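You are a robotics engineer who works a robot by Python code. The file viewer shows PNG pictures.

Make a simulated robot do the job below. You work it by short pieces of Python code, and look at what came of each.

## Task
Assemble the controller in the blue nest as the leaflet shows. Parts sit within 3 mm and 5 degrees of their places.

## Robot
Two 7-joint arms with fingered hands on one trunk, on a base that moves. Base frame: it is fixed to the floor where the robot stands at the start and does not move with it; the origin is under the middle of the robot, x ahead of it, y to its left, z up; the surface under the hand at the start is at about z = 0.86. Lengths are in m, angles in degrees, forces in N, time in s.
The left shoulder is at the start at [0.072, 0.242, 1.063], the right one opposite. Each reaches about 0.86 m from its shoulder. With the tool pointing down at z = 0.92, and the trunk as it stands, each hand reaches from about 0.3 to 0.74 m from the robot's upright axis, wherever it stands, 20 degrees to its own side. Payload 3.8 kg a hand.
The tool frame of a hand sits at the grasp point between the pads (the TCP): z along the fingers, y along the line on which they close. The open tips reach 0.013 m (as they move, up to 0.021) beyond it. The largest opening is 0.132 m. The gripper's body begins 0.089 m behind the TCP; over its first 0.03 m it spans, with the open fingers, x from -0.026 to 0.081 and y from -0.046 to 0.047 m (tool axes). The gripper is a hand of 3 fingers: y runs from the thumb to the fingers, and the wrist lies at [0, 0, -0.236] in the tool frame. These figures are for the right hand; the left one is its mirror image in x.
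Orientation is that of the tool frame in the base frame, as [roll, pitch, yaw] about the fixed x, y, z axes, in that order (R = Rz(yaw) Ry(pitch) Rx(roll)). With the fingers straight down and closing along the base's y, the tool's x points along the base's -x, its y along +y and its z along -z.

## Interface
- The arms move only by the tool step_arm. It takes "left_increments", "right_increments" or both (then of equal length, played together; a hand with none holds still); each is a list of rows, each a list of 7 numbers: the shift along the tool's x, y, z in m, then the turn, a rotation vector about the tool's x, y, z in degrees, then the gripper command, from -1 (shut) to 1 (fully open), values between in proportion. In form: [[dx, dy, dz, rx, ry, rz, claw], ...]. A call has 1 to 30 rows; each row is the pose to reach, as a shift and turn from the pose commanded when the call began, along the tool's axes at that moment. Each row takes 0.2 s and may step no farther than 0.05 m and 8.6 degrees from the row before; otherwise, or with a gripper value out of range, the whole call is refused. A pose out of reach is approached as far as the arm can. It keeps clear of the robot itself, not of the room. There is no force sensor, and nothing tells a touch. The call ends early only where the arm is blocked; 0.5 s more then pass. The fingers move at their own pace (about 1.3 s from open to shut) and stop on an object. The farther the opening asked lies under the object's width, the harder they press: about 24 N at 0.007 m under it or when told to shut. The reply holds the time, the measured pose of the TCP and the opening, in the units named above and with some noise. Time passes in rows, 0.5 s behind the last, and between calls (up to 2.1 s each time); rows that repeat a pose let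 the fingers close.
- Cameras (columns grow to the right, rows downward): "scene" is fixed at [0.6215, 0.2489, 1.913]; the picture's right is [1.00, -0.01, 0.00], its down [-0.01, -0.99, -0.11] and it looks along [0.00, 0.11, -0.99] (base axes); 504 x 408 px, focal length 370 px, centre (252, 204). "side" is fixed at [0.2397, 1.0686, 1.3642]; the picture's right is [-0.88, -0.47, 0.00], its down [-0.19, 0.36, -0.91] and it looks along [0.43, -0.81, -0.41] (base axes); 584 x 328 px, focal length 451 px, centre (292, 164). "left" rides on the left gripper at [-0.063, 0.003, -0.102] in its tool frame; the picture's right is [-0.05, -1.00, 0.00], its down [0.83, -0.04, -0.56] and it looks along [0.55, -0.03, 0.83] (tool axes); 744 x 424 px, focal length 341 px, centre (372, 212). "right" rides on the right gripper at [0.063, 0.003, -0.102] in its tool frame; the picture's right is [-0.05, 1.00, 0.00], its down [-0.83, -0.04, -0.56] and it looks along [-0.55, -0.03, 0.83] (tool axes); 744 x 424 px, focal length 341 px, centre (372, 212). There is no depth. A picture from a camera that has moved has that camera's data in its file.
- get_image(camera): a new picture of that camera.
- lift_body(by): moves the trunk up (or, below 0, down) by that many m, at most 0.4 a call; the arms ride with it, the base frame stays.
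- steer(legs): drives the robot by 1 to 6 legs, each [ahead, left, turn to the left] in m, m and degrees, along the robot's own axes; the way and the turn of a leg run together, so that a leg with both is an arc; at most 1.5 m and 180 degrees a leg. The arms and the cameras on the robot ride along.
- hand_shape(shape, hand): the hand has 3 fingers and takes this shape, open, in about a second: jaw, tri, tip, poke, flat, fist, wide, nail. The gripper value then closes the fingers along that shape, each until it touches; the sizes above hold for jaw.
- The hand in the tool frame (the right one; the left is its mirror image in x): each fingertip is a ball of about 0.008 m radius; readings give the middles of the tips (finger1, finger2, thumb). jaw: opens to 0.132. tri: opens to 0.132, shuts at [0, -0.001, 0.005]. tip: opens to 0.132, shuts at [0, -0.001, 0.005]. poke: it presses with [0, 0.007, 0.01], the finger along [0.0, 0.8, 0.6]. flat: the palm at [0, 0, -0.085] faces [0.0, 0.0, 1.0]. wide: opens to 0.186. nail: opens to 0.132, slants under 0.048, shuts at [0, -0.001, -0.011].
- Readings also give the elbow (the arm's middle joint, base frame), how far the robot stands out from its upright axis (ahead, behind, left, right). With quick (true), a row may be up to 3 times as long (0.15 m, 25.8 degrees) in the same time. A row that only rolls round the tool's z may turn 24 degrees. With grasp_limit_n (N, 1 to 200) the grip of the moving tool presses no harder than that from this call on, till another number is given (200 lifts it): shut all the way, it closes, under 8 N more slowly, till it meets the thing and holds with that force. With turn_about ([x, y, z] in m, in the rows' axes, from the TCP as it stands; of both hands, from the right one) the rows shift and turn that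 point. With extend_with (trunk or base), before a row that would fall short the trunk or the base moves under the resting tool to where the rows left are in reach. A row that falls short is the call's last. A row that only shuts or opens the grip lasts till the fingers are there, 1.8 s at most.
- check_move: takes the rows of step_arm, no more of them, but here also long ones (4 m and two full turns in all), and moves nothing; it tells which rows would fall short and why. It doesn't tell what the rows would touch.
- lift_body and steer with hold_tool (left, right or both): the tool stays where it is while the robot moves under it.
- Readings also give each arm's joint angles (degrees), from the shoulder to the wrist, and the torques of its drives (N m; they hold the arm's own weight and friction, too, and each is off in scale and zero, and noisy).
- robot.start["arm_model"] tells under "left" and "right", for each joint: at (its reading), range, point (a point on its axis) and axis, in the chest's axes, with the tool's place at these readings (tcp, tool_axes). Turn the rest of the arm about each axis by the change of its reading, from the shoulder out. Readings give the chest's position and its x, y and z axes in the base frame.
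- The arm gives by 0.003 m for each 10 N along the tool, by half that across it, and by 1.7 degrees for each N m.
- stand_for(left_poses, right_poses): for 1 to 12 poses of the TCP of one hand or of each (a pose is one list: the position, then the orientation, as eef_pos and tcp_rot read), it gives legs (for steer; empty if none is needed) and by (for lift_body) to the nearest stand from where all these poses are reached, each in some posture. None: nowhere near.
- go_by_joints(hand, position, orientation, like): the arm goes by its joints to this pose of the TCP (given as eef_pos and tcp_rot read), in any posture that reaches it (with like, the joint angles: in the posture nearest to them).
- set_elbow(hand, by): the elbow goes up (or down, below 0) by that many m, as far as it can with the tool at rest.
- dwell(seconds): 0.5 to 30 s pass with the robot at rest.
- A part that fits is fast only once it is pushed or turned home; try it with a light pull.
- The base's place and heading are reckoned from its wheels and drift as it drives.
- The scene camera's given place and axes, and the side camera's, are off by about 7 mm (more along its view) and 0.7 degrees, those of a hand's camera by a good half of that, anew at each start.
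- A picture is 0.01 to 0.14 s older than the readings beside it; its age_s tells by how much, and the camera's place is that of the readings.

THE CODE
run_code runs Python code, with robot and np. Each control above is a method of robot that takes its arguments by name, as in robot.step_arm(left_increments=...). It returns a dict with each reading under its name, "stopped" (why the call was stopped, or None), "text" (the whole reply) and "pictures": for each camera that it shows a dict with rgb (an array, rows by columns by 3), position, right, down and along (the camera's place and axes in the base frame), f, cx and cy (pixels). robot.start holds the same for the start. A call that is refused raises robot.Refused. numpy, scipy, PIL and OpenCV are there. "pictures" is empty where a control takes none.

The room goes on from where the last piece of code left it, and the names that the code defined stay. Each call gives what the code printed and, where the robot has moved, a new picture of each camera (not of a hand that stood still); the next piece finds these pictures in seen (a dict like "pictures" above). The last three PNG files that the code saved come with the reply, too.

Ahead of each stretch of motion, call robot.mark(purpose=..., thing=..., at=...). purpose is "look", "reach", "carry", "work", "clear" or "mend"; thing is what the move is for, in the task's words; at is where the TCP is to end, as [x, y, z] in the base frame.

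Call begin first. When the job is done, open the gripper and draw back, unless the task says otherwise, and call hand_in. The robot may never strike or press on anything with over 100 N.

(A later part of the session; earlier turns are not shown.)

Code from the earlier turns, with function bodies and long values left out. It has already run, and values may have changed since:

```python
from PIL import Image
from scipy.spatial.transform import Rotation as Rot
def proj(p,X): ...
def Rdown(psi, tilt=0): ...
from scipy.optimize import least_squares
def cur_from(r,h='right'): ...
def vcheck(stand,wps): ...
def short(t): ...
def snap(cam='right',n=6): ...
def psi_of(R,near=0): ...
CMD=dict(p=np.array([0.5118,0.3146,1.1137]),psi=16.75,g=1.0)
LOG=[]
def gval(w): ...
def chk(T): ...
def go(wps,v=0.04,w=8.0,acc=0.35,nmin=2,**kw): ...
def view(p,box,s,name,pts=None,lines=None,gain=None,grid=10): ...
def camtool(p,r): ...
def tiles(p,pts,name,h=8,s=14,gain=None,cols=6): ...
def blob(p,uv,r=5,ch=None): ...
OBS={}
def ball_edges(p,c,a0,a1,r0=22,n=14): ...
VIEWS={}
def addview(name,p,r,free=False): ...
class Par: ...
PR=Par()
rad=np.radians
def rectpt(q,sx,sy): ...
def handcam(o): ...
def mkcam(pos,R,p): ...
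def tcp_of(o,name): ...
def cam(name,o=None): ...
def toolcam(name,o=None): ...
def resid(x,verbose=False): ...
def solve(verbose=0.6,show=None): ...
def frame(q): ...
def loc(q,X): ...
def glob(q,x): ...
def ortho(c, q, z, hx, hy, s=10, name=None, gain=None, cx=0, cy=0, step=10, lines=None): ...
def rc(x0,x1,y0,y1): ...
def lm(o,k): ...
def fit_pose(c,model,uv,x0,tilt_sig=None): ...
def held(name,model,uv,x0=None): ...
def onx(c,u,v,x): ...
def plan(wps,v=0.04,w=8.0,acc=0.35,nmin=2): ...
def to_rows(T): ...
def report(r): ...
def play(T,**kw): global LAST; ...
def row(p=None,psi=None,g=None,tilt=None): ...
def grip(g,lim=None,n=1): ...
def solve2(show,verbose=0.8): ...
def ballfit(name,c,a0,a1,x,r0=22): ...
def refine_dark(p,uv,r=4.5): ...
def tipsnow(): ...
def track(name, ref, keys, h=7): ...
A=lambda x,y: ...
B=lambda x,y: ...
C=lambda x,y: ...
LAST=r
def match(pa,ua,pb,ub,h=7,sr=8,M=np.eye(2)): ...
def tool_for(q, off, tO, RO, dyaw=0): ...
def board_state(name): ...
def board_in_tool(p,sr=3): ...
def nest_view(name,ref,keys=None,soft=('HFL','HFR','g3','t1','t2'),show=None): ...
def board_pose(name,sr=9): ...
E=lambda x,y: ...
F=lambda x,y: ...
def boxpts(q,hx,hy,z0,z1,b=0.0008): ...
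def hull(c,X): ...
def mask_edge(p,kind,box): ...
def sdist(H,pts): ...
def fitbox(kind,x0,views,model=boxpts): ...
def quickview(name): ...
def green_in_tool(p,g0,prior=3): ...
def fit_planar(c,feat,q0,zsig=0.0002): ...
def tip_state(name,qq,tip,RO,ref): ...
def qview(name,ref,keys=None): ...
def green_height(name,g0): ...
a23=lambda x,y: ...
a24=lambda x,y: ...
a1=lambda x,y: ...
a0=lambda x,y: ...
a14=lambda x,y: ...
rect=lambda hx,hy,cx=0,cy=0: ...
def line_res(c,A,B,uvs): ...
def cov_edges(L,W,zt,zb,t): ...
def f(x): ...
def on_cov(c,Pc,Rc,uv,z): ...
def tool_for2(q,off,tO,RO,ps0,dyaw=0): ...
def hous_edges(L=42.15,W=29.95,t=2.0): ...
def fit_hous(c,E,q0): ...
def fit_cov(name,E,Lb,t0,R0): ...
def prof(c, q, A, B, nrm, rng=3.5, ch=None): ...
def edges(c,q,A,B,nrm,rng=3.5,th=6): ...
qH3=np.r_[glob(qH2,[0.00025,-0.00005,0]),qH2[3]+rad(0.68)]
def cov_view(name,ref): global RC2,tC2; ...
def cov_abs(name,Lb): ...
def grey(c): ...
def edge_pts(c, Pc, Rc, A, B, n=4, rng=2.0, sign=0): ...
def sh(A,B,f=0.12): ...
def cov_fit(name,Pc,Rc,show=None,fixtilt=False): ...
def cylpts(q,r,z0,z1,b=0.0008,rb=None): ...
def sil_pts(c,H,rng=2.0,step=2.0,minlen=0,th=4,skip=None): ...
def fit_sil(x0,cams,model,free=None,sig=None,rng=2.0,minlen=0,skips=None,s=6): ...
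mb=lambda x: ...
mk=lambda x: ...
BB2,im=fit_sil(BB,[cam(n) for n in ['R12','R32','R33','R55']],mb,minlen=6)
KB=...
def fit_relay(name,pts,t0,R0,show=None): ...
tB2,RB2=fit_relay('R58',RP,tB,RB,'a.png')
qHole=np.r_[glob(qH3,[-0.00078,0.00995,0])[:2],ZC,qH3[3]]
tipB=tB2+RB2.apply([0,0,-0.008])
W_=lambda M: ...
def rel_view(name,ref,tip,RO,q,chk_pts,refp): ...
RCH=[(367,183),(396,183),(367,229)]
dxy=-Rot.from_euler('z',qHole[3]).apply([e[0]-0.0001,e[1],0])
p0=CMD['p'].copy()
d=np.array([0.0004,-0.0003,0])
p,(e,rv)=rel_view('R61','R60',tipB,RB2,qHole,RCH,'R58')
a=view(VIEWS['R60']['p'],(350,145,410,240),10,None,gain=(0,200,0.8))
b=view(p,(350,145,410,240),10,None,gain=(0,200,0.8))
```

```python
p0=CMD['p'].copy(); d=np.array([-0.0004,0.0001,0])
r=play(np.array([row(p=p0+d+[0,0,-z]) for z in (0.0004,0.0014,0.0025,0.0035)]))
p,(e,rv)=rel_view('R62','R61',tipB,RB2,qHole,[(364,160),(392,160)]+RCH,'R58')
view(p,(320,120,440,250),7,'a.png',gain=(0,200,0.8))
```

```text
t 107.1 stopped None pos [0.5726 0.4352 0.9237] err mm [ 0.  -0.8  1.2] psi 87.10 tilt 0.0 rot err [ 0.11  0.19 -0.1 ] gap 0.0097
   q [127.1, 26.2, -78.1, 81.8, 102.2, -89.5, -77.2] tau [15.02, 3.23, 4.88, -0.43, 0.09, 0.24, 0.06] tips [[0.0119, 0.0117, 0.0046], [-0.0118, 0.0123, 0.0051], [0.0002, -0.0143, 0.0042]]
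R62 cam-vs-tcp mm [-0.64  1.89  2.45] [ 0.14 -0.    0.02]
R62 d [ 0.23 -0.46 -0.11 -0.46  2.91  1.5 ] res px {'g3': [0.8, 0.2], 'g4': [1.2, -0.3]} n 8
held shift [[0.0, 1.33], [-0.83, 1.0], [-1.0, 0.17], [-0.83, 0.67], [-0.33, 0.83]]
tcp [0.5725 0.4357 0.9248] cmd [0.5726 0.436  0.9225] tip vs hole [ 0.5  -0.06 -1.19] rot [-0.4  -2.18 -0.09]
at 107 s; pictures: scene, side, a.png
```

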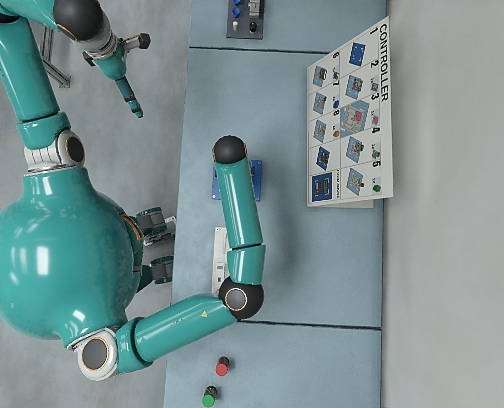

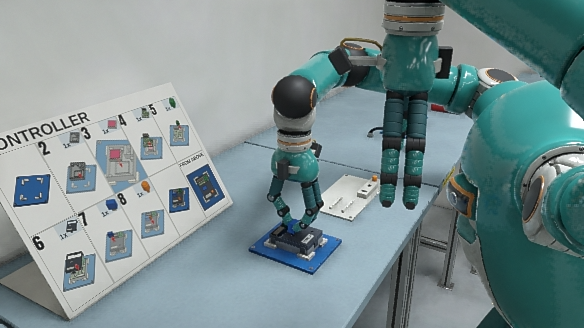

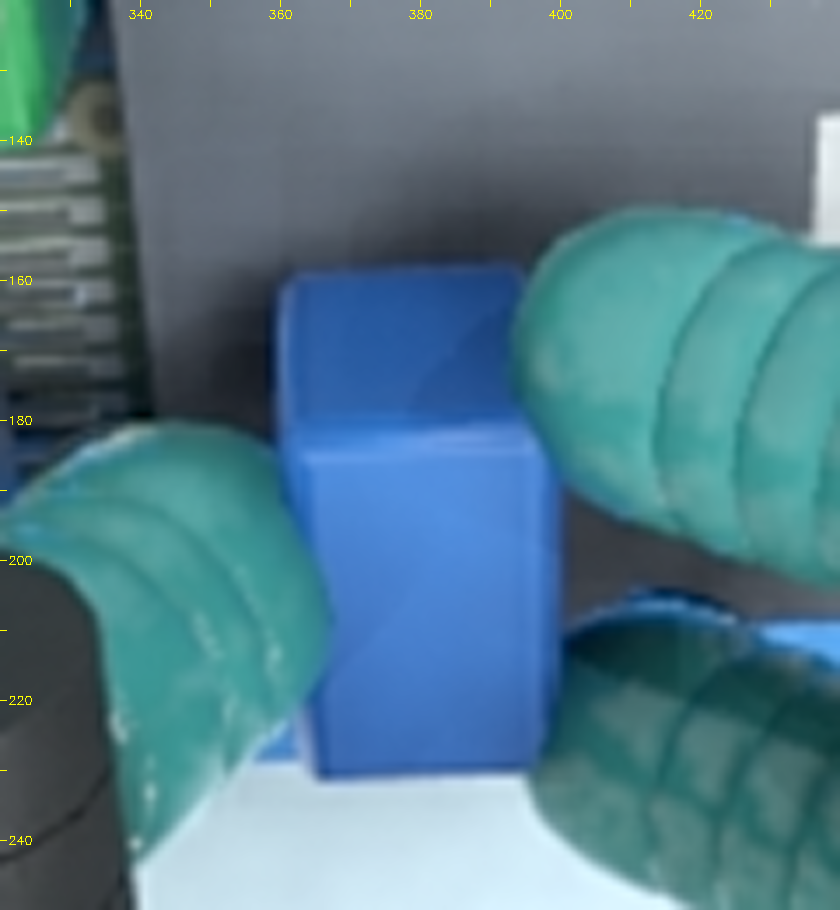

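```python
def unit_state(name):
    # camera from the fixed nest marks + reading, then the unit's planar shift
    ob=OBS[name]; c=cam(name); K=[k for k in ob if k.startswith('c_')]; N=[k for k in ob if not k.startswith('c_')]
    sg=np.array([.0006]*3+[rad(.1)]*3); c0=glob(qH3,[0,0,0])
    def f(x):
        o=dict(PR.v); o['d'+name]=x[:6]; c=cam(name,o); R=Rot.from_euler('z',x[8])
        return np.r_[np.concatenate([(proj(c,lm(o,k))-ob[k])/0.3 for k in N]),np.concatenate([(proj(c,R.apply(lm(o,k)-c0)+c0+[x[6],x[7],0])-ob[k])/0.3 for k in K]),x[:6]/sg]
    s=least_squares(f,np.zeros(9),x_scale=1e-3,loss='soft_l1',f_scale=2); x=s.x; PR.v['d'+name]=x[:6]
    print(name,'unit shift mm',np.round(x[6:8]*1000,2),'yaw',np.round(np.degrees(x[8]),2),'rms',np.round(s.fun[:-6].std()*.3,2))
    return lambda q:np.r_[Rot.from_euler('z',x[8]).apply(q[:3]-c0)+c0+[x[6],x[7],0],q[3]+x[8]]
def relay_now(name):
    p=VIEWS[name]['p']; c=toolcam(name); M=boxpts([0,0,0,0],BB2[3],BB2[4],0,BB2[6]-BB2[5])
    U=[(364,160),(392,160),(367,183),(396,183),(367,229)]; hx,hy,H=BB2[3],BB2[4],BB2[6]-BB2[5]
    X=np.array([[hx-.0006,-hy,0.0008],[-hx+.0006,-hy,0.0008],[hx-.001,-hy+.001,H],[-hx+.001,-hy+.001,H],[hx-.0008,hy-.0005,H]])
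    dU=np.array([match(VIEWS['R58']['p'],u,p,u,h=5,sr=6)[0]-u for u in U]); u0=proj(c,RB2.apply(X)+tB2)
    s=least_squares(lambda x:np.r_[(proj(c,(RB2*Rot.from_rotvec(x[3:])).apply(X)+tB2+x[:3])-u0-dU).ravel()/0.3,x[:3]/0.0007,x[3:]/rad(1.5)],np.zeros(6),x_scale=1e-3,loss='soft_l1')
    print('relay in hand',np.round(s.x[:3]*1000,2),np.round(np.degrees(s.x[3:]),2)); return tB2+s.x[:3],RB2*Rot.from_rotvec(s.x[3:])
for n in ('R60','R61','R62'):
    F=unit_state(n); t_,R_=relay_now(n); _=tip_state(n,F(qHole),t_+R_.apply([0,0,-0.008]),R_,np.zeros(3))
```

```text
R60 unit shift mm [-0.13  0.04] yaw 0.1 rms 0.13
relay in hand [-0.11  0.02  0.08] [ 0.15 -0.    0.11]
tcp [0.5712 0.4367 0.9284] cmd [0.5726 0.436  0.9225] tip vs hole [-0.65  0.94  2.31] rot [-0.35 -2.3  -0.06]
R61 unit shift mm [-0.16  0.03] yaw 0.08 rms 0.11
relay in hand [-0.14  0.05 -0.16] [0.59 0.75 0.16]
tcp [0.5725 0.4357 0.9272] cmd [0.5726 0.436  0.9225] tip vs hole [0.6  0.13 1.37] rot [ 0.13 -1.57  0.01]
R62 unit shift mm [-0.57  0.04] yaw -0.01 rms 0.14
relay in hand [-0.46 -0.04 -0.15] [0.82 0.48 0.31]
tcp [0.5719 0.4357 0.9249] cmd [0.5726 0.436  0.9225] tip vs hole [ 0.55  0.48 -0.95] rot [ 0.43 -1.87  0.24]
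at 107 s; pictures: none, as the robot has not moved
```

```python
robot.mark(purpose='work',thing='blue relay',at=[0.572,0.4357,0.918])
p0=CMD['p'].copy()
r=play(np.array([row(p=p0+[0,-0.0002,-z]) for z in (0.001,0.002,0.003)]))
def rv2(name,ref):
    p=snap('right',6); addview(name,p,LAST); OBS[name]=track(name,ref,list(OBS[ref])); F=unit_state(name); t_,R_=relay_now(name); _=tip_state(name,F(qHole),t_,R_,np.zeros(3)); return p
p=rv2('R63','R62')
view(p,(320,120,440,250),7,'a.png',gain=(0,200,0.8))
```

```text
t 108.0 stopped None pos [0.5718 0.4356 0.9225] err mm [-0.8 -0.2  3. ] psi 87.10 tilt 0.0 rot err [0.11 0.19 0.  ] gap 0.0098
   q [126.9, 26.2, -78.2, 81.8, 102.0, -89.4, -77.3] tau [14.27, 2.94, 4.5, -1.14, -0.06, 0.08, -0.02] tips [[0.0119, 0.0117, 0.0046], [-0.0118, 0.0123, 0.0051], [0.0002, -0.0143, 0.0042]]
R63 cam-vs-tcp mm [-0.84  0.82  0.25] [ 0.15  0.15 -0.06]
R63 unit shift mm [-0.64  0.06] yaw 0.04 rms 0.14
relay in hand [-0.54  0.08 -0.08] [0.81 0.84 0.44]
tcp [0.5722 0.4358 0.923 ] cmd [0.5726 0.4358 0.9195] tip vs hole [0.51 0.6  5.03] rot [ 0.41 -1.47  0.42]
at 108 s; pictures: scene, side, a.png
```

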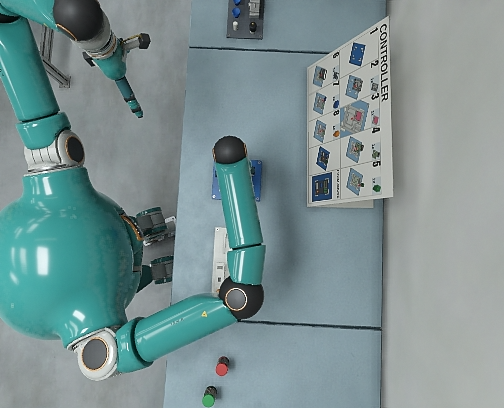

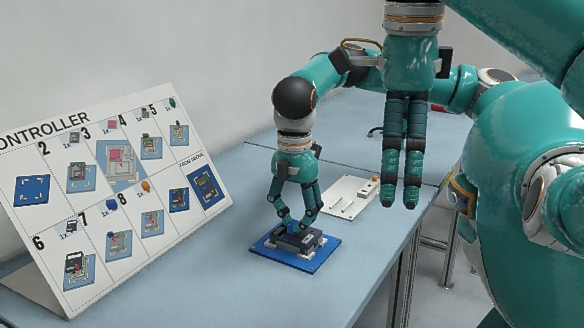

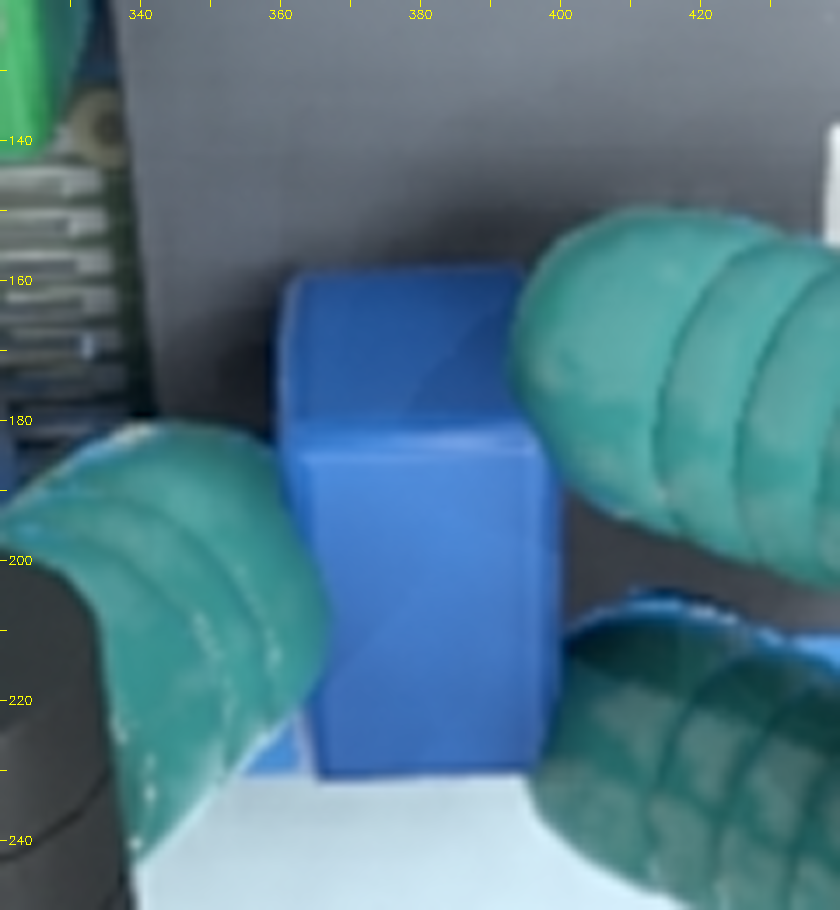

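```python
p0=CMD['p'].copy()
r=play(np.array([row(p=p0+[0,-0.0001,-z]) for z in (0.0015,0.0032,0.005,0.0066,0.008)]),grasp_limit_n=22)
p=rv2('R64','R63')
view(p,(320,120,440,250),7,'a.png',gain=(0,200,0.8))
pd=snap('side',8); view(pd,(255,195,345,275),11,'b.png',gain=(0,200,0.7))
```

```text
t 109.3 stopped None pos [0.5732 0.4352 0.9157] err mm [ 0.6 -0.5  4.2] psi 87.10 tilt 0.0 rot err [ 0.2   0.09 -0.1 ] gap 0.0099
   q [126.4, 26.1, -78.4, 82.1, 101.4, -88.9, -77.0] tau [12.75, 2.17, 3.39, -0.06, 0.07, 0.34, 0.07] tips [[0.0119, 0.0117, 0.0046], [-0.0117, 0.0111, 0.005], [-0.0007, -0.0125, 0.0041]]
R64 cam-vs-tcp mm [-1.66  0.43  2.32] [0.   0.02 0.07]
R64 unit shift mm [-0.66  0.14] yaw 0.03 rms 0.16
relay in hand [-1.08 -0.06  0.12] [0.57 0.32 1.  ]
tcp [0.5718 0.436  0.9171] cmd [0.5726 0.4357 0.9115] tip vs hole [ 0.28  1.31 -1.02] rot [ 0.21 -2.12  0.94]
at 109 s; pictures: scene, right, side, a.png, b.png
```

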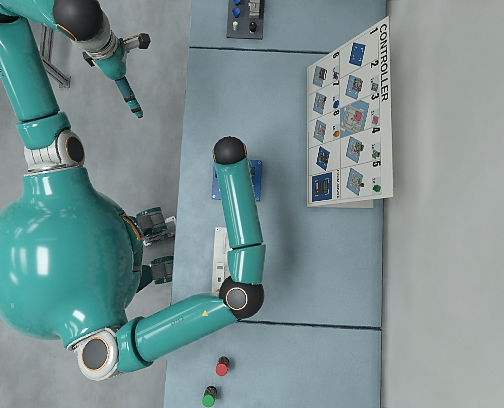

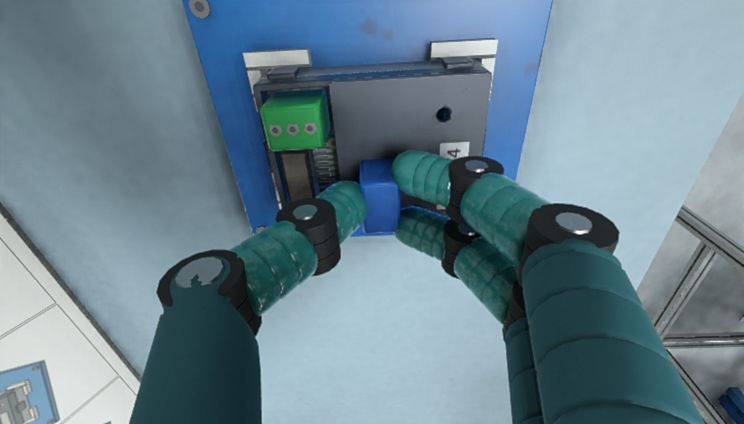

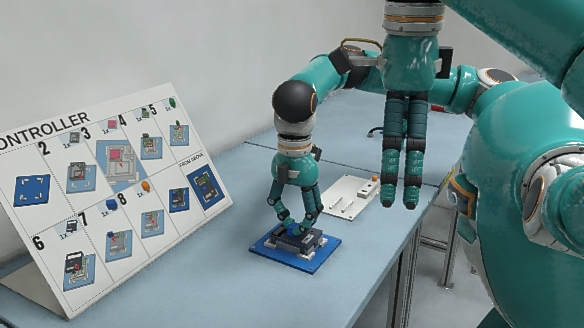

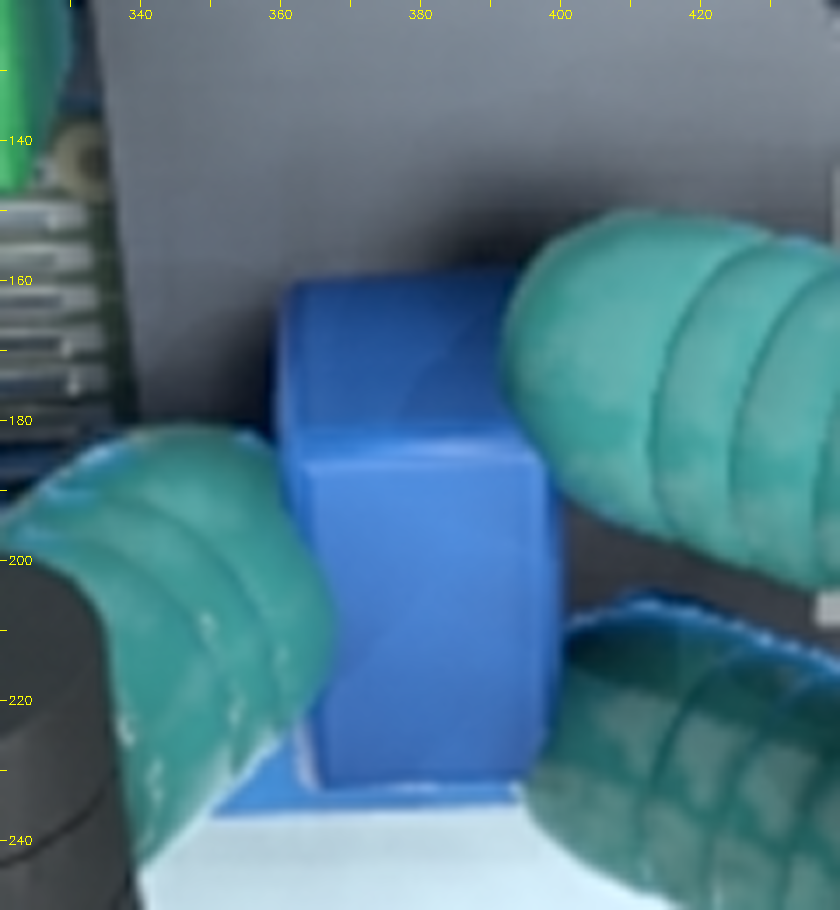

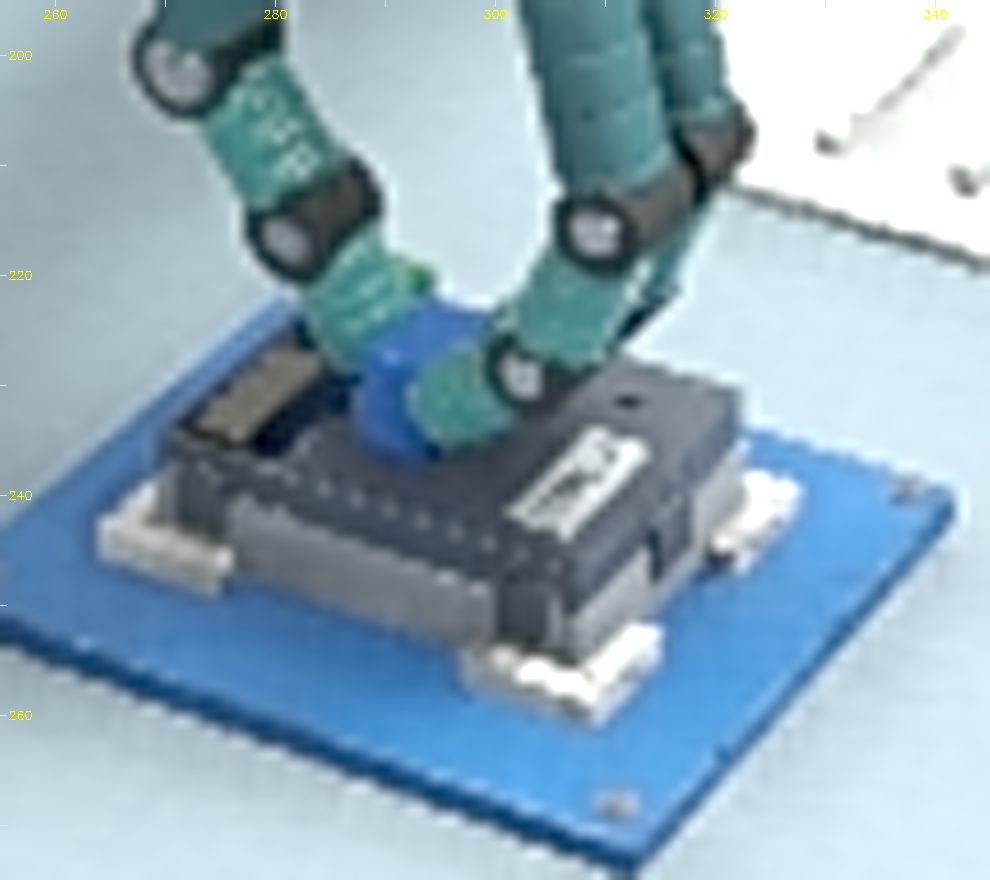

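```python
p0=CMD['p'].copy()
r=play(np.array([row(p=p0+[0,0,-z]) for z in (0.0015,0.003)]))
p=rv2('R65','R64')
def rel_vs_unit(n1,n2):
    a,b=VIEWS[n1]['p'],VIEWS[n2]['p']
    print('relay px',[np.round(match(a,u,b,u,h=5,sr=6)[0]-u,2).tolist() for u in [(364,162),(367,185),(395,185),(367,231)]])
    print('unit px',{k:np.round(np.array(OBS[n2][k])-OBS[n1][k],2).tolist() for k in OBS[n2] if k in OBS[n1]})
rel_vs_unit('R64','R65')
```

```text
t 109.8 stopped None pos [0.5729 0.4352 0.9159] err mm [ 0.3 -0.5  7.4] psi 87.10 tilt 0.0 rot err [ 0.09 -0.11 -0.2 ] gap 0.0099
   q [126.2, 26.0, -78.4, 82.3, 101.1, -88.8, -76.8] tau [10.95, 1.07, 2.72, 0.58, 0.41, 0.4, 0.06] tips [[0.0115, 0.0114, 0.0053], [-0.0117, 0.0111, 0.005], [-0.0007, -0.0125, 0.0041]]
R65 cam-vs-tcp mm [-0.79  0.43  0.19] [0.17 0.14 0.05]
R65 unit shift mm [-0.75  0.21] yaw 0.06 rms 0.17
relay in hand [-1.26 -0.13 -0.17] [0.96 0.28 0.99]
tcp [0.5718 0.4361 0.9159] cmd [0.5726 0.4357 0.9085] tip vs hole [ 0.49  1.5  -1.9 ] rot [ 0.59 -2.29  0.85]
relay px [[0.0, 0.33], [-0.33, 0.33], [0.0, 0.17], [-0.17, 0.83]]
unit px {'g3': [-0.89, 0.34], 'g4': [1.21, 0.08], 'c_kh': [0.82, 0.91], 'c_lFR': [0.81, 1.05], 'c_lNR': [1.02, 1.02], 'c_s1': [-0.68, 1.22], 'c_s2': [-0.35, 1.2], 'c_s3': [-0.27, 1.18]}
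at 110 s; pictures: scene, side
```

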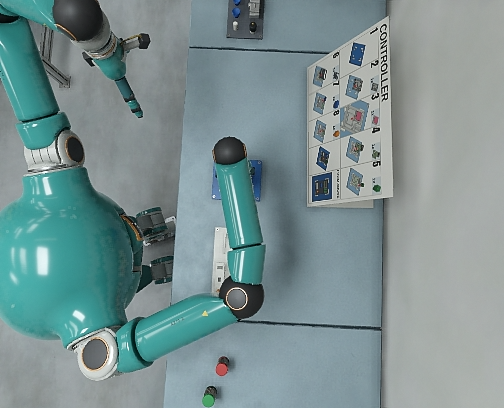

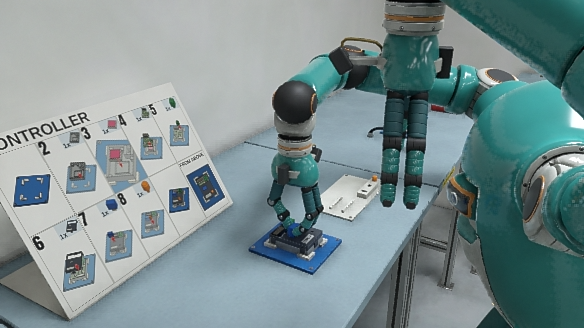

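```python
p0=CMD['p'].copy()
r=play(np.array([row(p=p0+[0,0,-z]) for z in (0.0012,0.0022)]),grasp_limit_n=200)
p=rv2('R66','R65'); rel_vs_unit('R65','R66')
view(p,(320,120,440,250),7,'a.png',gain=(0,200,0.8))
```

```text
t 110.5 stopped None pos [0.5732 0.4353 0.9155] err mm [ 0.6 -0.4  9.2] psi 87.10 tilt 0.0 rot err [ 0.19 -0.11 -0.2 ] gap 0.0098
   q [126.2, 26.0, -78.4, 82.2, 101.0, -88.7, -76.9] tau [9.6, 0.81, 1.65, 0.15, 0.24, 0.39, -0.02] tips [[0.0121, 0.011, 0.0037], [-0.0117, 0.0111, 0.005], [-0.0007, -0.0125, 0.0041]]
R66 cam-vs-tcp mm [-0.84  0.45  0.17] [0.14 0.1  0.07]
R66 unit shift mm [-0.73  0.16] yaw -0.07 rms 0.23
relay in hand [-2.55 -0.    1.03] [2.05 0.74 0.38]
tcp [0.5719 0.4362 0.9154] cmd [0.5726 0.4357 0.9063] tip vs hole [ 0.5   2.93 -3.6 ] rot [ 1.78 -1.86  0.39]
relay px [[0.5, 0.17], [0.0, 0.33], [0.17, 0.5], [-0.17, -0.33]]
unit px {'g3': [-0.02, -0.13], 'g4': [1.0, -0.15], 'c_kh': [0.77, 0.2], 'c_lFR': [0.95, 0.29], 'c_lNR': [0.81, 0.54], 'c_s1': [0.15, 0.02], 'c_s2': [-0.03, 0.02], 'c_s3': [0.29, 0.02]}
at 110 s; pictures: scene, side, a.png
```

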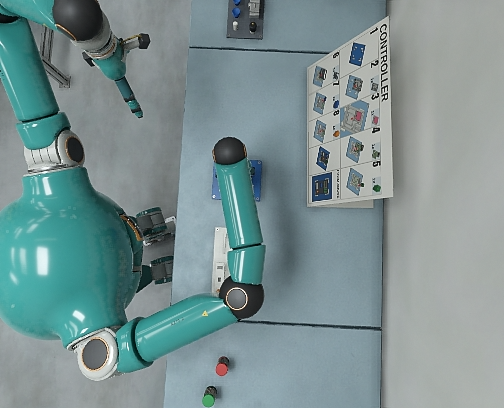

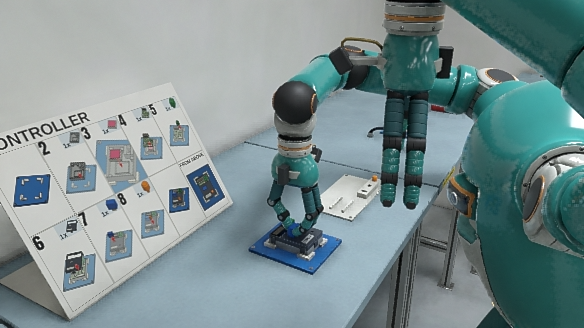

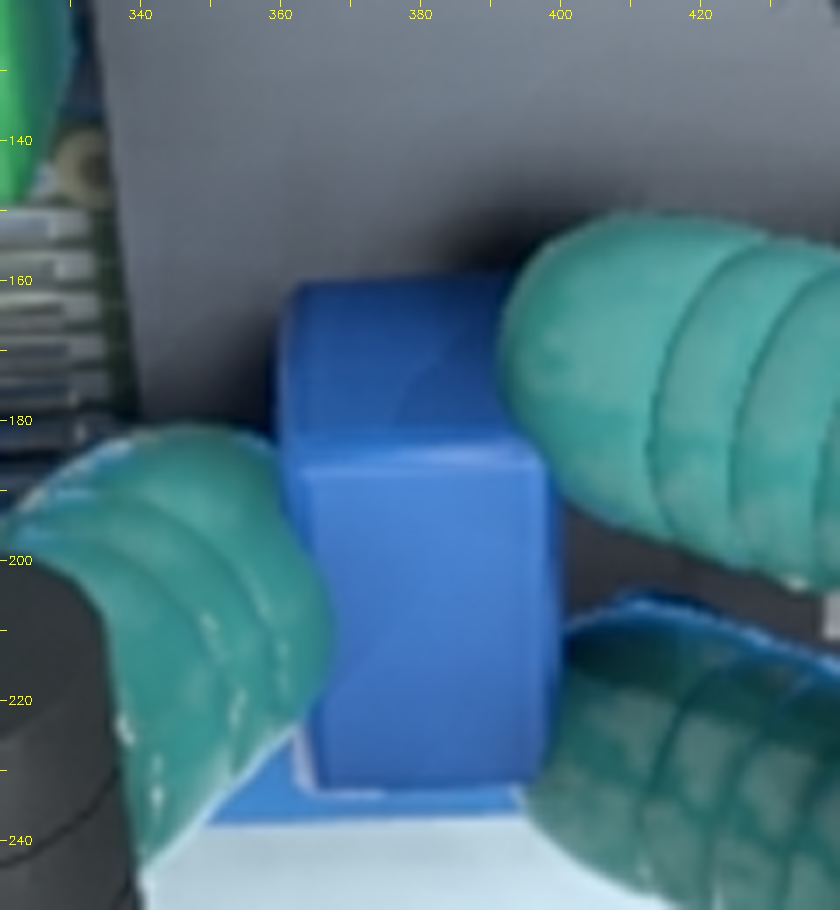

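```python
pdA=snap('side',8)
p0=CMD['p'].copy()
r=play(np.array([row(p=np.r_[p0[:2],z]) for z in (0.911,0.9155,0.918,0.9192)]))
p=snap('right',6); addview('R67',p,LAST); OBS['R67']=track('R67','R66',list(OBS['R66'])); rel_vs_unit('R66','R67')
pdB=snap('side',8)
a=view(pdA,(258,215,332,265),9,None,gain=(0,200,0.7)); b=view(pdB,(258,215,332,265),9,None,gain=(0,200,0.7)); Image.fromarray(np.hstack([a,b])).save('b.png')
a=view(VIEWS['R66']['p'],(235,30,505,110),5,None,gain=(0,220,0.8)); b=view(p,(235,30,505,110),5,None,gain=(0,220,0.8)); Image.fromarray(np.vstack([a,b])).save('a.png')
```

```text
t 111.5 stopped None pos [0.5711 0.4357 0.918 ] err mm [-1.5 -0.  -1.2] psi 87.10 tilt 0.0 rot err [0.  0.1 0.1] gap 0.0095
   q [126.5, 26.1, -78.0, 82.3, 101.5, -89.4, -76.8] tau [17.42, 4.34, 6.24, -0.89, 0.2, 0.11, 0.04] tips [[0.0111, 0.0116, 0.0054], [-0.0117, 0.0111, 0.005], [-0.0007, -0.0125, 0.0041]]
R67 cam-vs-tcp mm [-0.5   1.01  1.97] [ 0.08  0.15 -0.23]
relay px [[-0.33, -0.5], [0.67, -1.5], [-0.17, -1.33], [0.0, -1.67]]
unit px {'g3': [1.07, 0.82], 'g4': [-7.21, 1.17], 'c_kh': [-1.51, -0.74], 'c_lFR': [-1.42, -1.11], 'c_lNR': [-2.1, -1.31], 'c_s1': [1.18, -0.44], 'c_s2': [1.32, -0.65], 'c_s3': [1.46, -0.62]}
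at 112 s; pictures: scene, right, side, b.png, a.png
```

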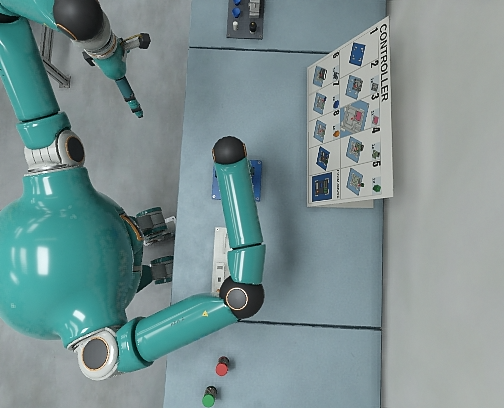

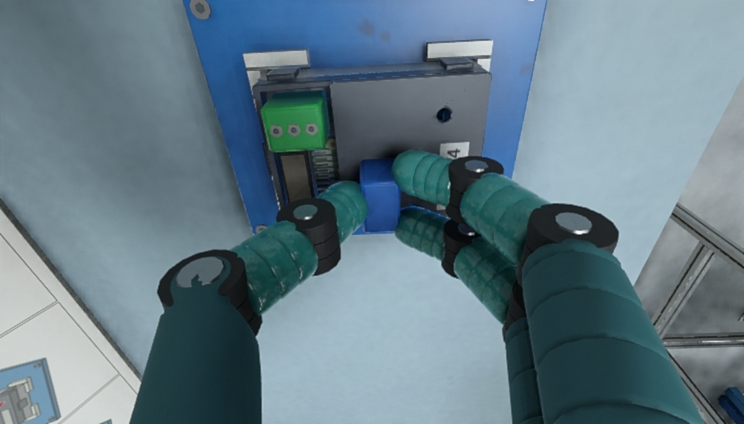

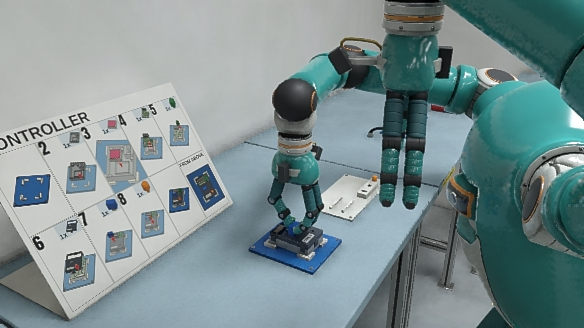

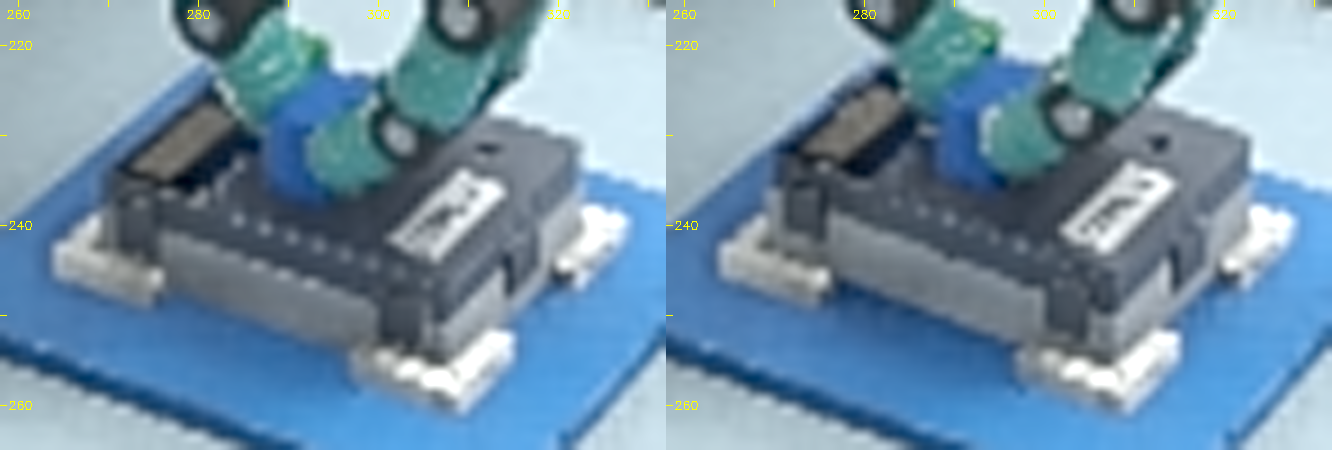

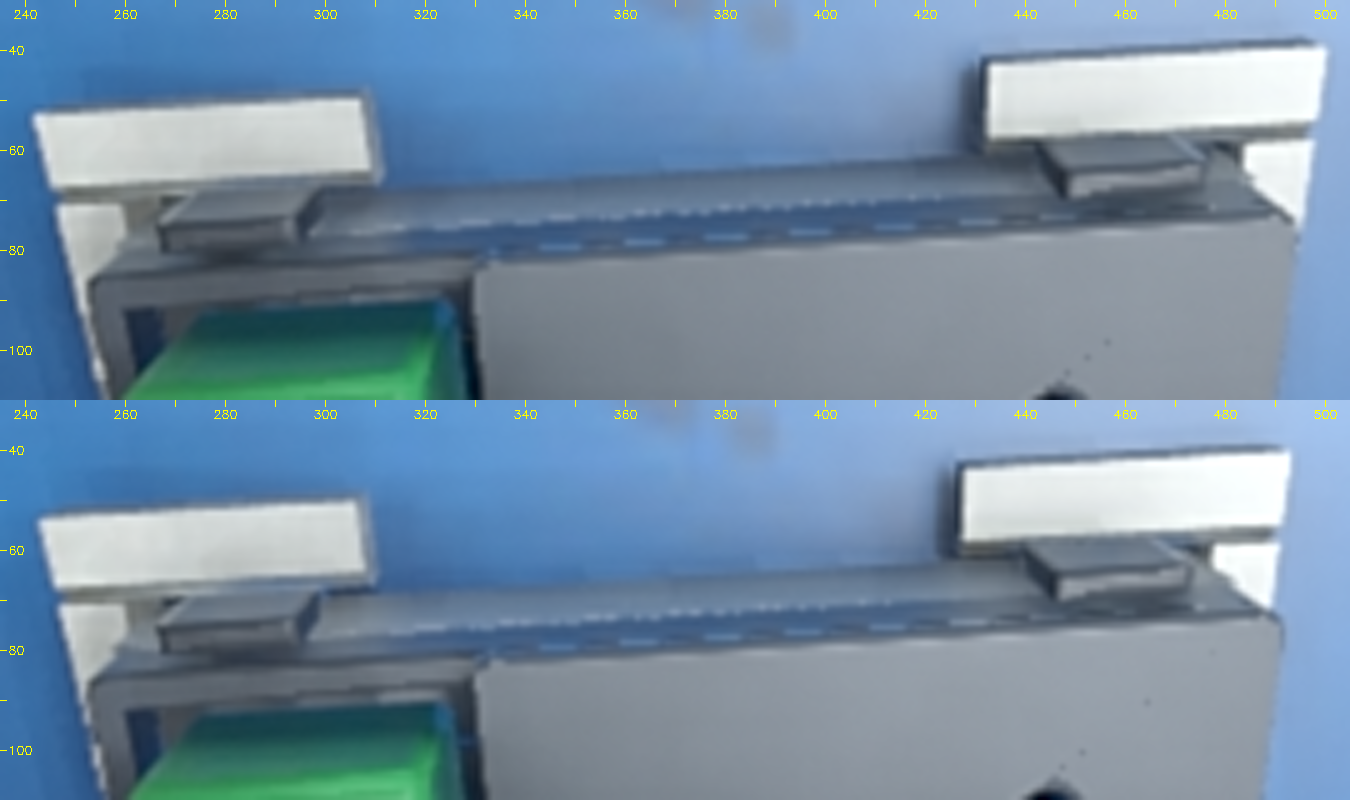

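```python
p0=CMD['p'].copy()
r=play(np.array([row(p=np.r_[p0[:2]+[0.0005*a,0],z]) for a,z in ((0.6,0.918),(1,0.9163),(1,0.9148))]))
robot.mark(purpose='clear',thing='blue relay',at=[0.573,0.4357,0.945])
r=play(np.array([row(g=gval(0.026))]))
p=snap('right',6); addview('R68',p,LAST); OBS['R68']=track('R68','R67',list(OBS['R67'])); F68=unit_state('R68')
view(p,(240,70,520,290),4,'a.png',gain=(0,220,0.8))
last=None
for i,(cm,rr) in enumerate(LOG):
    t=np.array(rr['right_fingertips'])
    if rr['right_finger_gap']<0.035 and rr['time_s']<62: print(i,rr['time_s'],np.round(cm['p'],4),'g %.2f'%cm['g'],rr['right_finger_gap'],t.tolist())
```

```text
t 112.6 stopped None pos [0.5726 0.4355 0.9168] err mm [-0.5 -0.2  2. ] psi 87.10 tilt 0.0 rot err [-0.09  0.1  -0.  ] gap 0.0095
   q [126.3, 26.0, -79.1, 82.0, 101.8, -88.3, -77.2] tau [16.58, 3.63, 5.65, -1.19, 0.04, 0.13, -0.02] tips [[0.0111, 0.0116, 0.0054], [-0.0117, 0.0111, 0.005], [-0.0007, -0.0125, 0.0041]]
t 113.8 stopped None pos [0.5727 0.436  0.9157] err mm [-0.4  0.3  0.9] psi 87.10 tilt 0.0 rot err [ 0.01  0.1  -0.  ] gap 0.0261
   q [126.3, 26.0, -79.1, 82.1, 101.7, -88.3, -77.1] tau [16.18, 3.67, 5.77, -0.87, 0.05, 0.07, -0.01] tips [[0.012, 0.0209, 0.0053], [-0.0121, 0.0208, 0.0041], [0.0, -0.0222, 0.0044]]
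R68 cam-vs-tcp mm [-1.73  0.35  0.59] [ 0.1   0.15 -0.11]
lost c_lFR 0.75
R68 unit shift mm [-0.83 -0.22] yaw -0.47 rms 0.21
7 24.6 [0.574 0.128 0.935] g -0.45 0.0348 [[0.0121, 0.0253, 0.0061], [-0.0116, 0.0263, 0.0056], [0.0001, -0.026, 0.0036]]
9 29.4 [0.5714 0.1272 0.8813] g -1.00 0.0211 [[0.0121, 0.0176, 0.0059], [-0.0121, 0.0186, 0.0047], [0.0002, -0.0192, 0.0043]]
10 30.7 [0.5714 0.1272 0.9103] g -1.00 0.0008 [[0.0116, 0.0076, 0.0041], [-0.0116, 0.0081, 0.0045], [0.0008, -0.0093, 0.004]]
12 35.9 [0.5714 0.1272 0.8645] g -1.00 0.0218 [[0.012, 0.0165, -0.0112], [-0.0125, 0.0176, -0.0109], [-0.0005, -0.0216, -0.0132]]
13 36.6 [0.5714 0.1272 0.8615] g -1.00 0.0213 [[0.0119, 0.018, -0.013], [-0.0123, 0.0167, -0.013], [0.0, -0.0192, -0.0132]]
14 37.8 [0.5714 0.1272 0.8885] g -1.00 0.0186 [[0.0128, 0.0166, -0.0108], [-0.0119, 0.0173, -0.0111], [-0.0002, -0.0198, -0.0122]]
15 41.0 [0.5634 0.4283 0.895 ] g -1.00 0.0185 [[0.0128, 0.0166, -0.0108], [-0.0114, 0.0168, -0.0098], [-0.0002, -0.0198, -0.0122]]
16 42.1 [0.5635 0.4273 0.8807] g -1.00 0.0185 [[0.0128, 0.0166, -0.0108], [-0.0114, 0.0168, -0.0098], [-0.0002, -0.0198, -0.0122]]
17 42.5 [0.5647 0.428  0.8802] g -1.00 0.0185 [[0.0128, 0.0166, -0.0108], [-0.0114, 0.0168, -0.0098], [-0.0002, -0.0198, -0.0122]]
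18 43.5 [0.5647 0.428  0.8802] g -0.61 0.0241 [[0.0116, 0.0209, -0.0104], [-0.0122, 0.0215, -0.0098], [-0.0001, -0.0225, -0.012]]
19 44.9 [0.5667 0.413  0.9252] g -0.61 0.024 [[0.0116, 0.0209, -0.0104], [-0.0122, 0.0215, -0.0098], [-0.0001, -0.0225, -0.012]]
20 48.9 [0.5861 0.2434 0.912 ] g -0.61 0.0246 [[0.0116, 0.0206, 0.0043], [-0.0126, 0.0215, 0.0051], [-0.0005, -0.022, 0.0043]]
21 50.1 [0.5865 0.2438 0.8892] g -0.68 0.0213 [[0.0112, 0.0175, 0.0059], [-0.0115, 0.0186, 0.0056], [0.0005, -0.0198, 0.0046]]
22 51.2 [0.5865 0.2438 0.8892] g -1.00 0.0107 [[0.0122, 0.0114, 0.0051], [-0.0119, 0.0109, 0.0053], [-0.0005, -0.0143, 0.0026]]
23 52.4 [0.5865 0.2438 0.9092] g -1.00 0.0098 [[0.0122, 0.0114, 0.0051], [-0.0119, 0.0109, 0.0053], [-0.0005, -0.0143, 0.0026]]
24 54.9 [0.607  0.4347 0.906 ] g -1.00 0.0098 [[0.0122, 0.0114, 0.0051], [-0.0119, 0.0109, 0.0053], [-0.0005, -0.0143, 0.0026]]
25 55.8 [0.6088 0.4337 0.9021] g -1.00 0.0098 [[0.0122, 0.0114, 0.0051], [-0.0119, 0.0109, 0.0053], [-0.0005, -0.0143, 0.0026]]
26 56.2 [0.6084 0.4347 0.9002] g -1.00 0.0098 [[0.0122, 0.0114, 0.0051], [-0.0119, 0.0109, 0.0053], [-0.0005, -0.0143, 0.0026]]
27 56.8 [0.6085 0.4349 0.8974] g -1.00 0.0098 [[0.0122, 0.0114, 0.0051], [-0.0119, 0.0109, 0.0053], [-0.0005, -0.0143, 0.0026]]
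28 58.2 [0.6085 0.4349 0.8964] g -0.70 0.0206 [[0.0121, 0.0176, 0.0041], [-0.013, 0.0183, 0.0044], [-0.0006, -0.0188, 0.0037]]
at 114 s; pictures: scene, right, side, a.png
```

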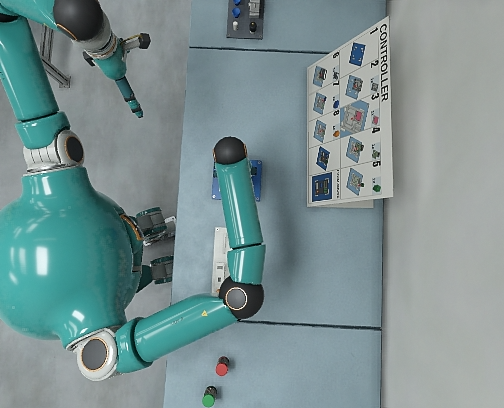

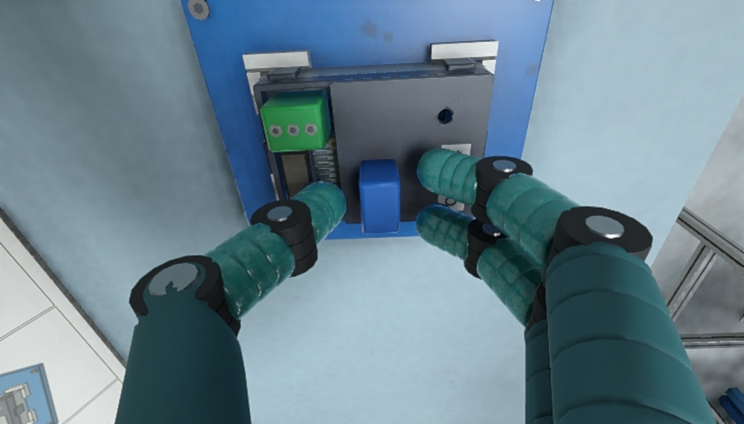

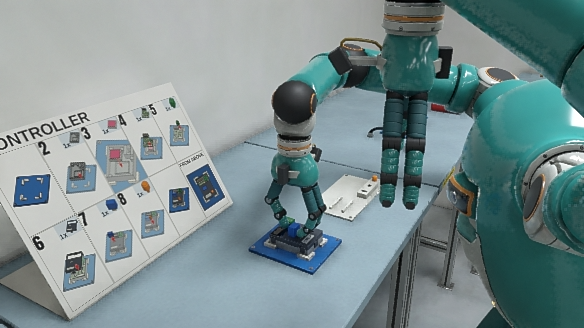

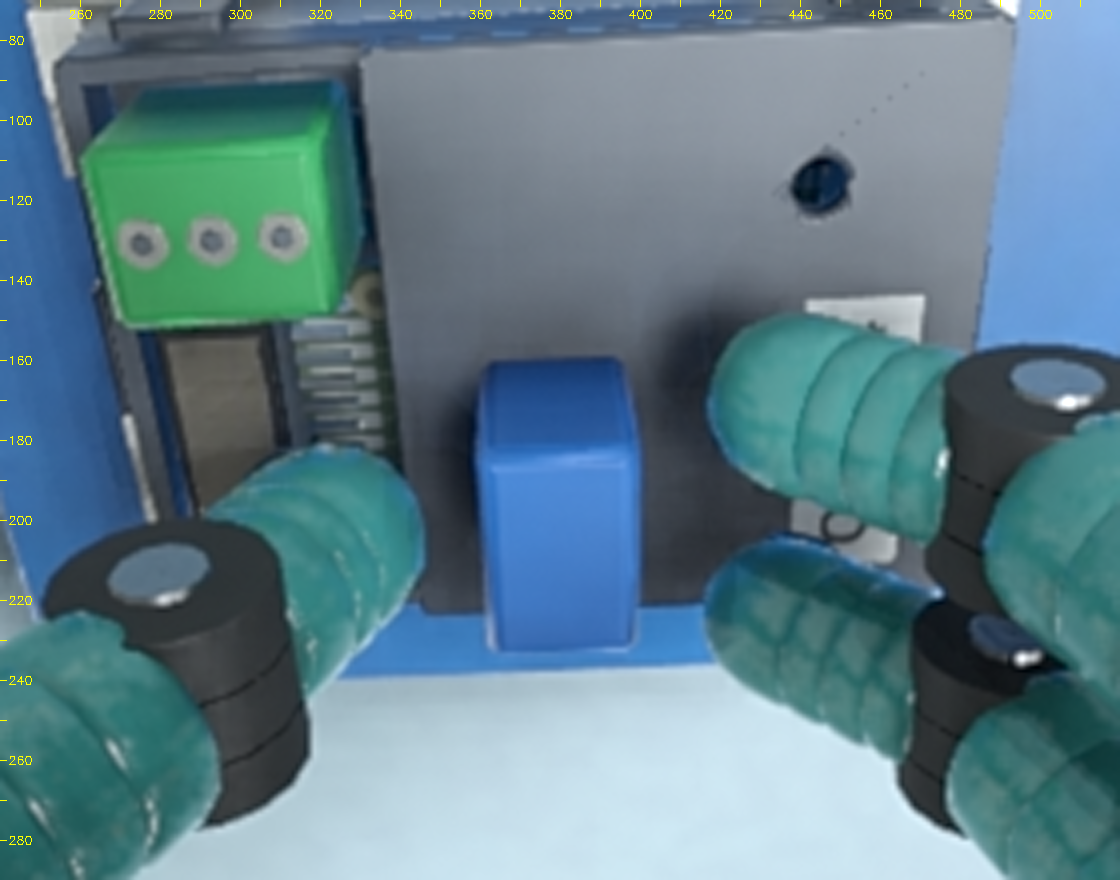

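```python
psK=87.0
KC=np.array([KB[0],KB[1],0.8902])
tK=KC-Rdown(psK).apply([0,0.004,0]); hk=np.r_[tK[:2],0.907]
p0=CMD['p'].copy()
robot.mark(purpose='reach',thing='orange knob',at=[round(tK[0],4),round(tK[1],4),0.892])
r=go([(p0+[0,0,0.014],CMD['psi'],CMD['g']),(p0+[-0.002,-0.012,0.031],psK,CMD['g']),(np.array([0.55,0.27,0.95]),psK,gval(0.022)),(hk+[0.001,0.01,0.02],psK,gval(0.018)),(hk,psK,gval(0.018))],v=0.034,acc=0.3)
p=snap('right',6); addview('R69',p,LAST); OBS['R69']=track('R69','R56',['t1','t2','t3','t4']); P69,_=quickview('R69'); print(P69,tK)
view(p,(310,120,460,270),7,'a.png',lines=[hull(cam('R69'),mk(KB))])
```

```text
14 rows
t 117.1 stopped None pos [0.5257 0.1084 0.9073] err mm [-1.1 -0.6  0.3] psi 87.00 tilt 0.0 rot err [-0.09  0.11 -0.  ] gap 0.0193
   q [104.7, 84.8, -60.3, 143.8, 105.3, -89.4, -75.5] tau [10.76, 3.08, 4.74, -1.3, 0.06, 0.1, 0.05] tips [[0.012, 0.0174, 0.0054], [-0.0127, 0.0186, 0.0053], [-0.0006, -0.0186, 0.0041]]
R69 cam-vs-tcp mm [-0.91  1.56  0.33] [ 0.05  0.07 -0.09]
lost t4 0.57
R69 d [ 0.77  0.27  2.86  2.76 -1.14 -0.62] res px {} n 3
[0.526  0.1095 0.9103] [0.5268 0.109  0.8902]
at 117 s; pictures: scene, right, side, a.png
```

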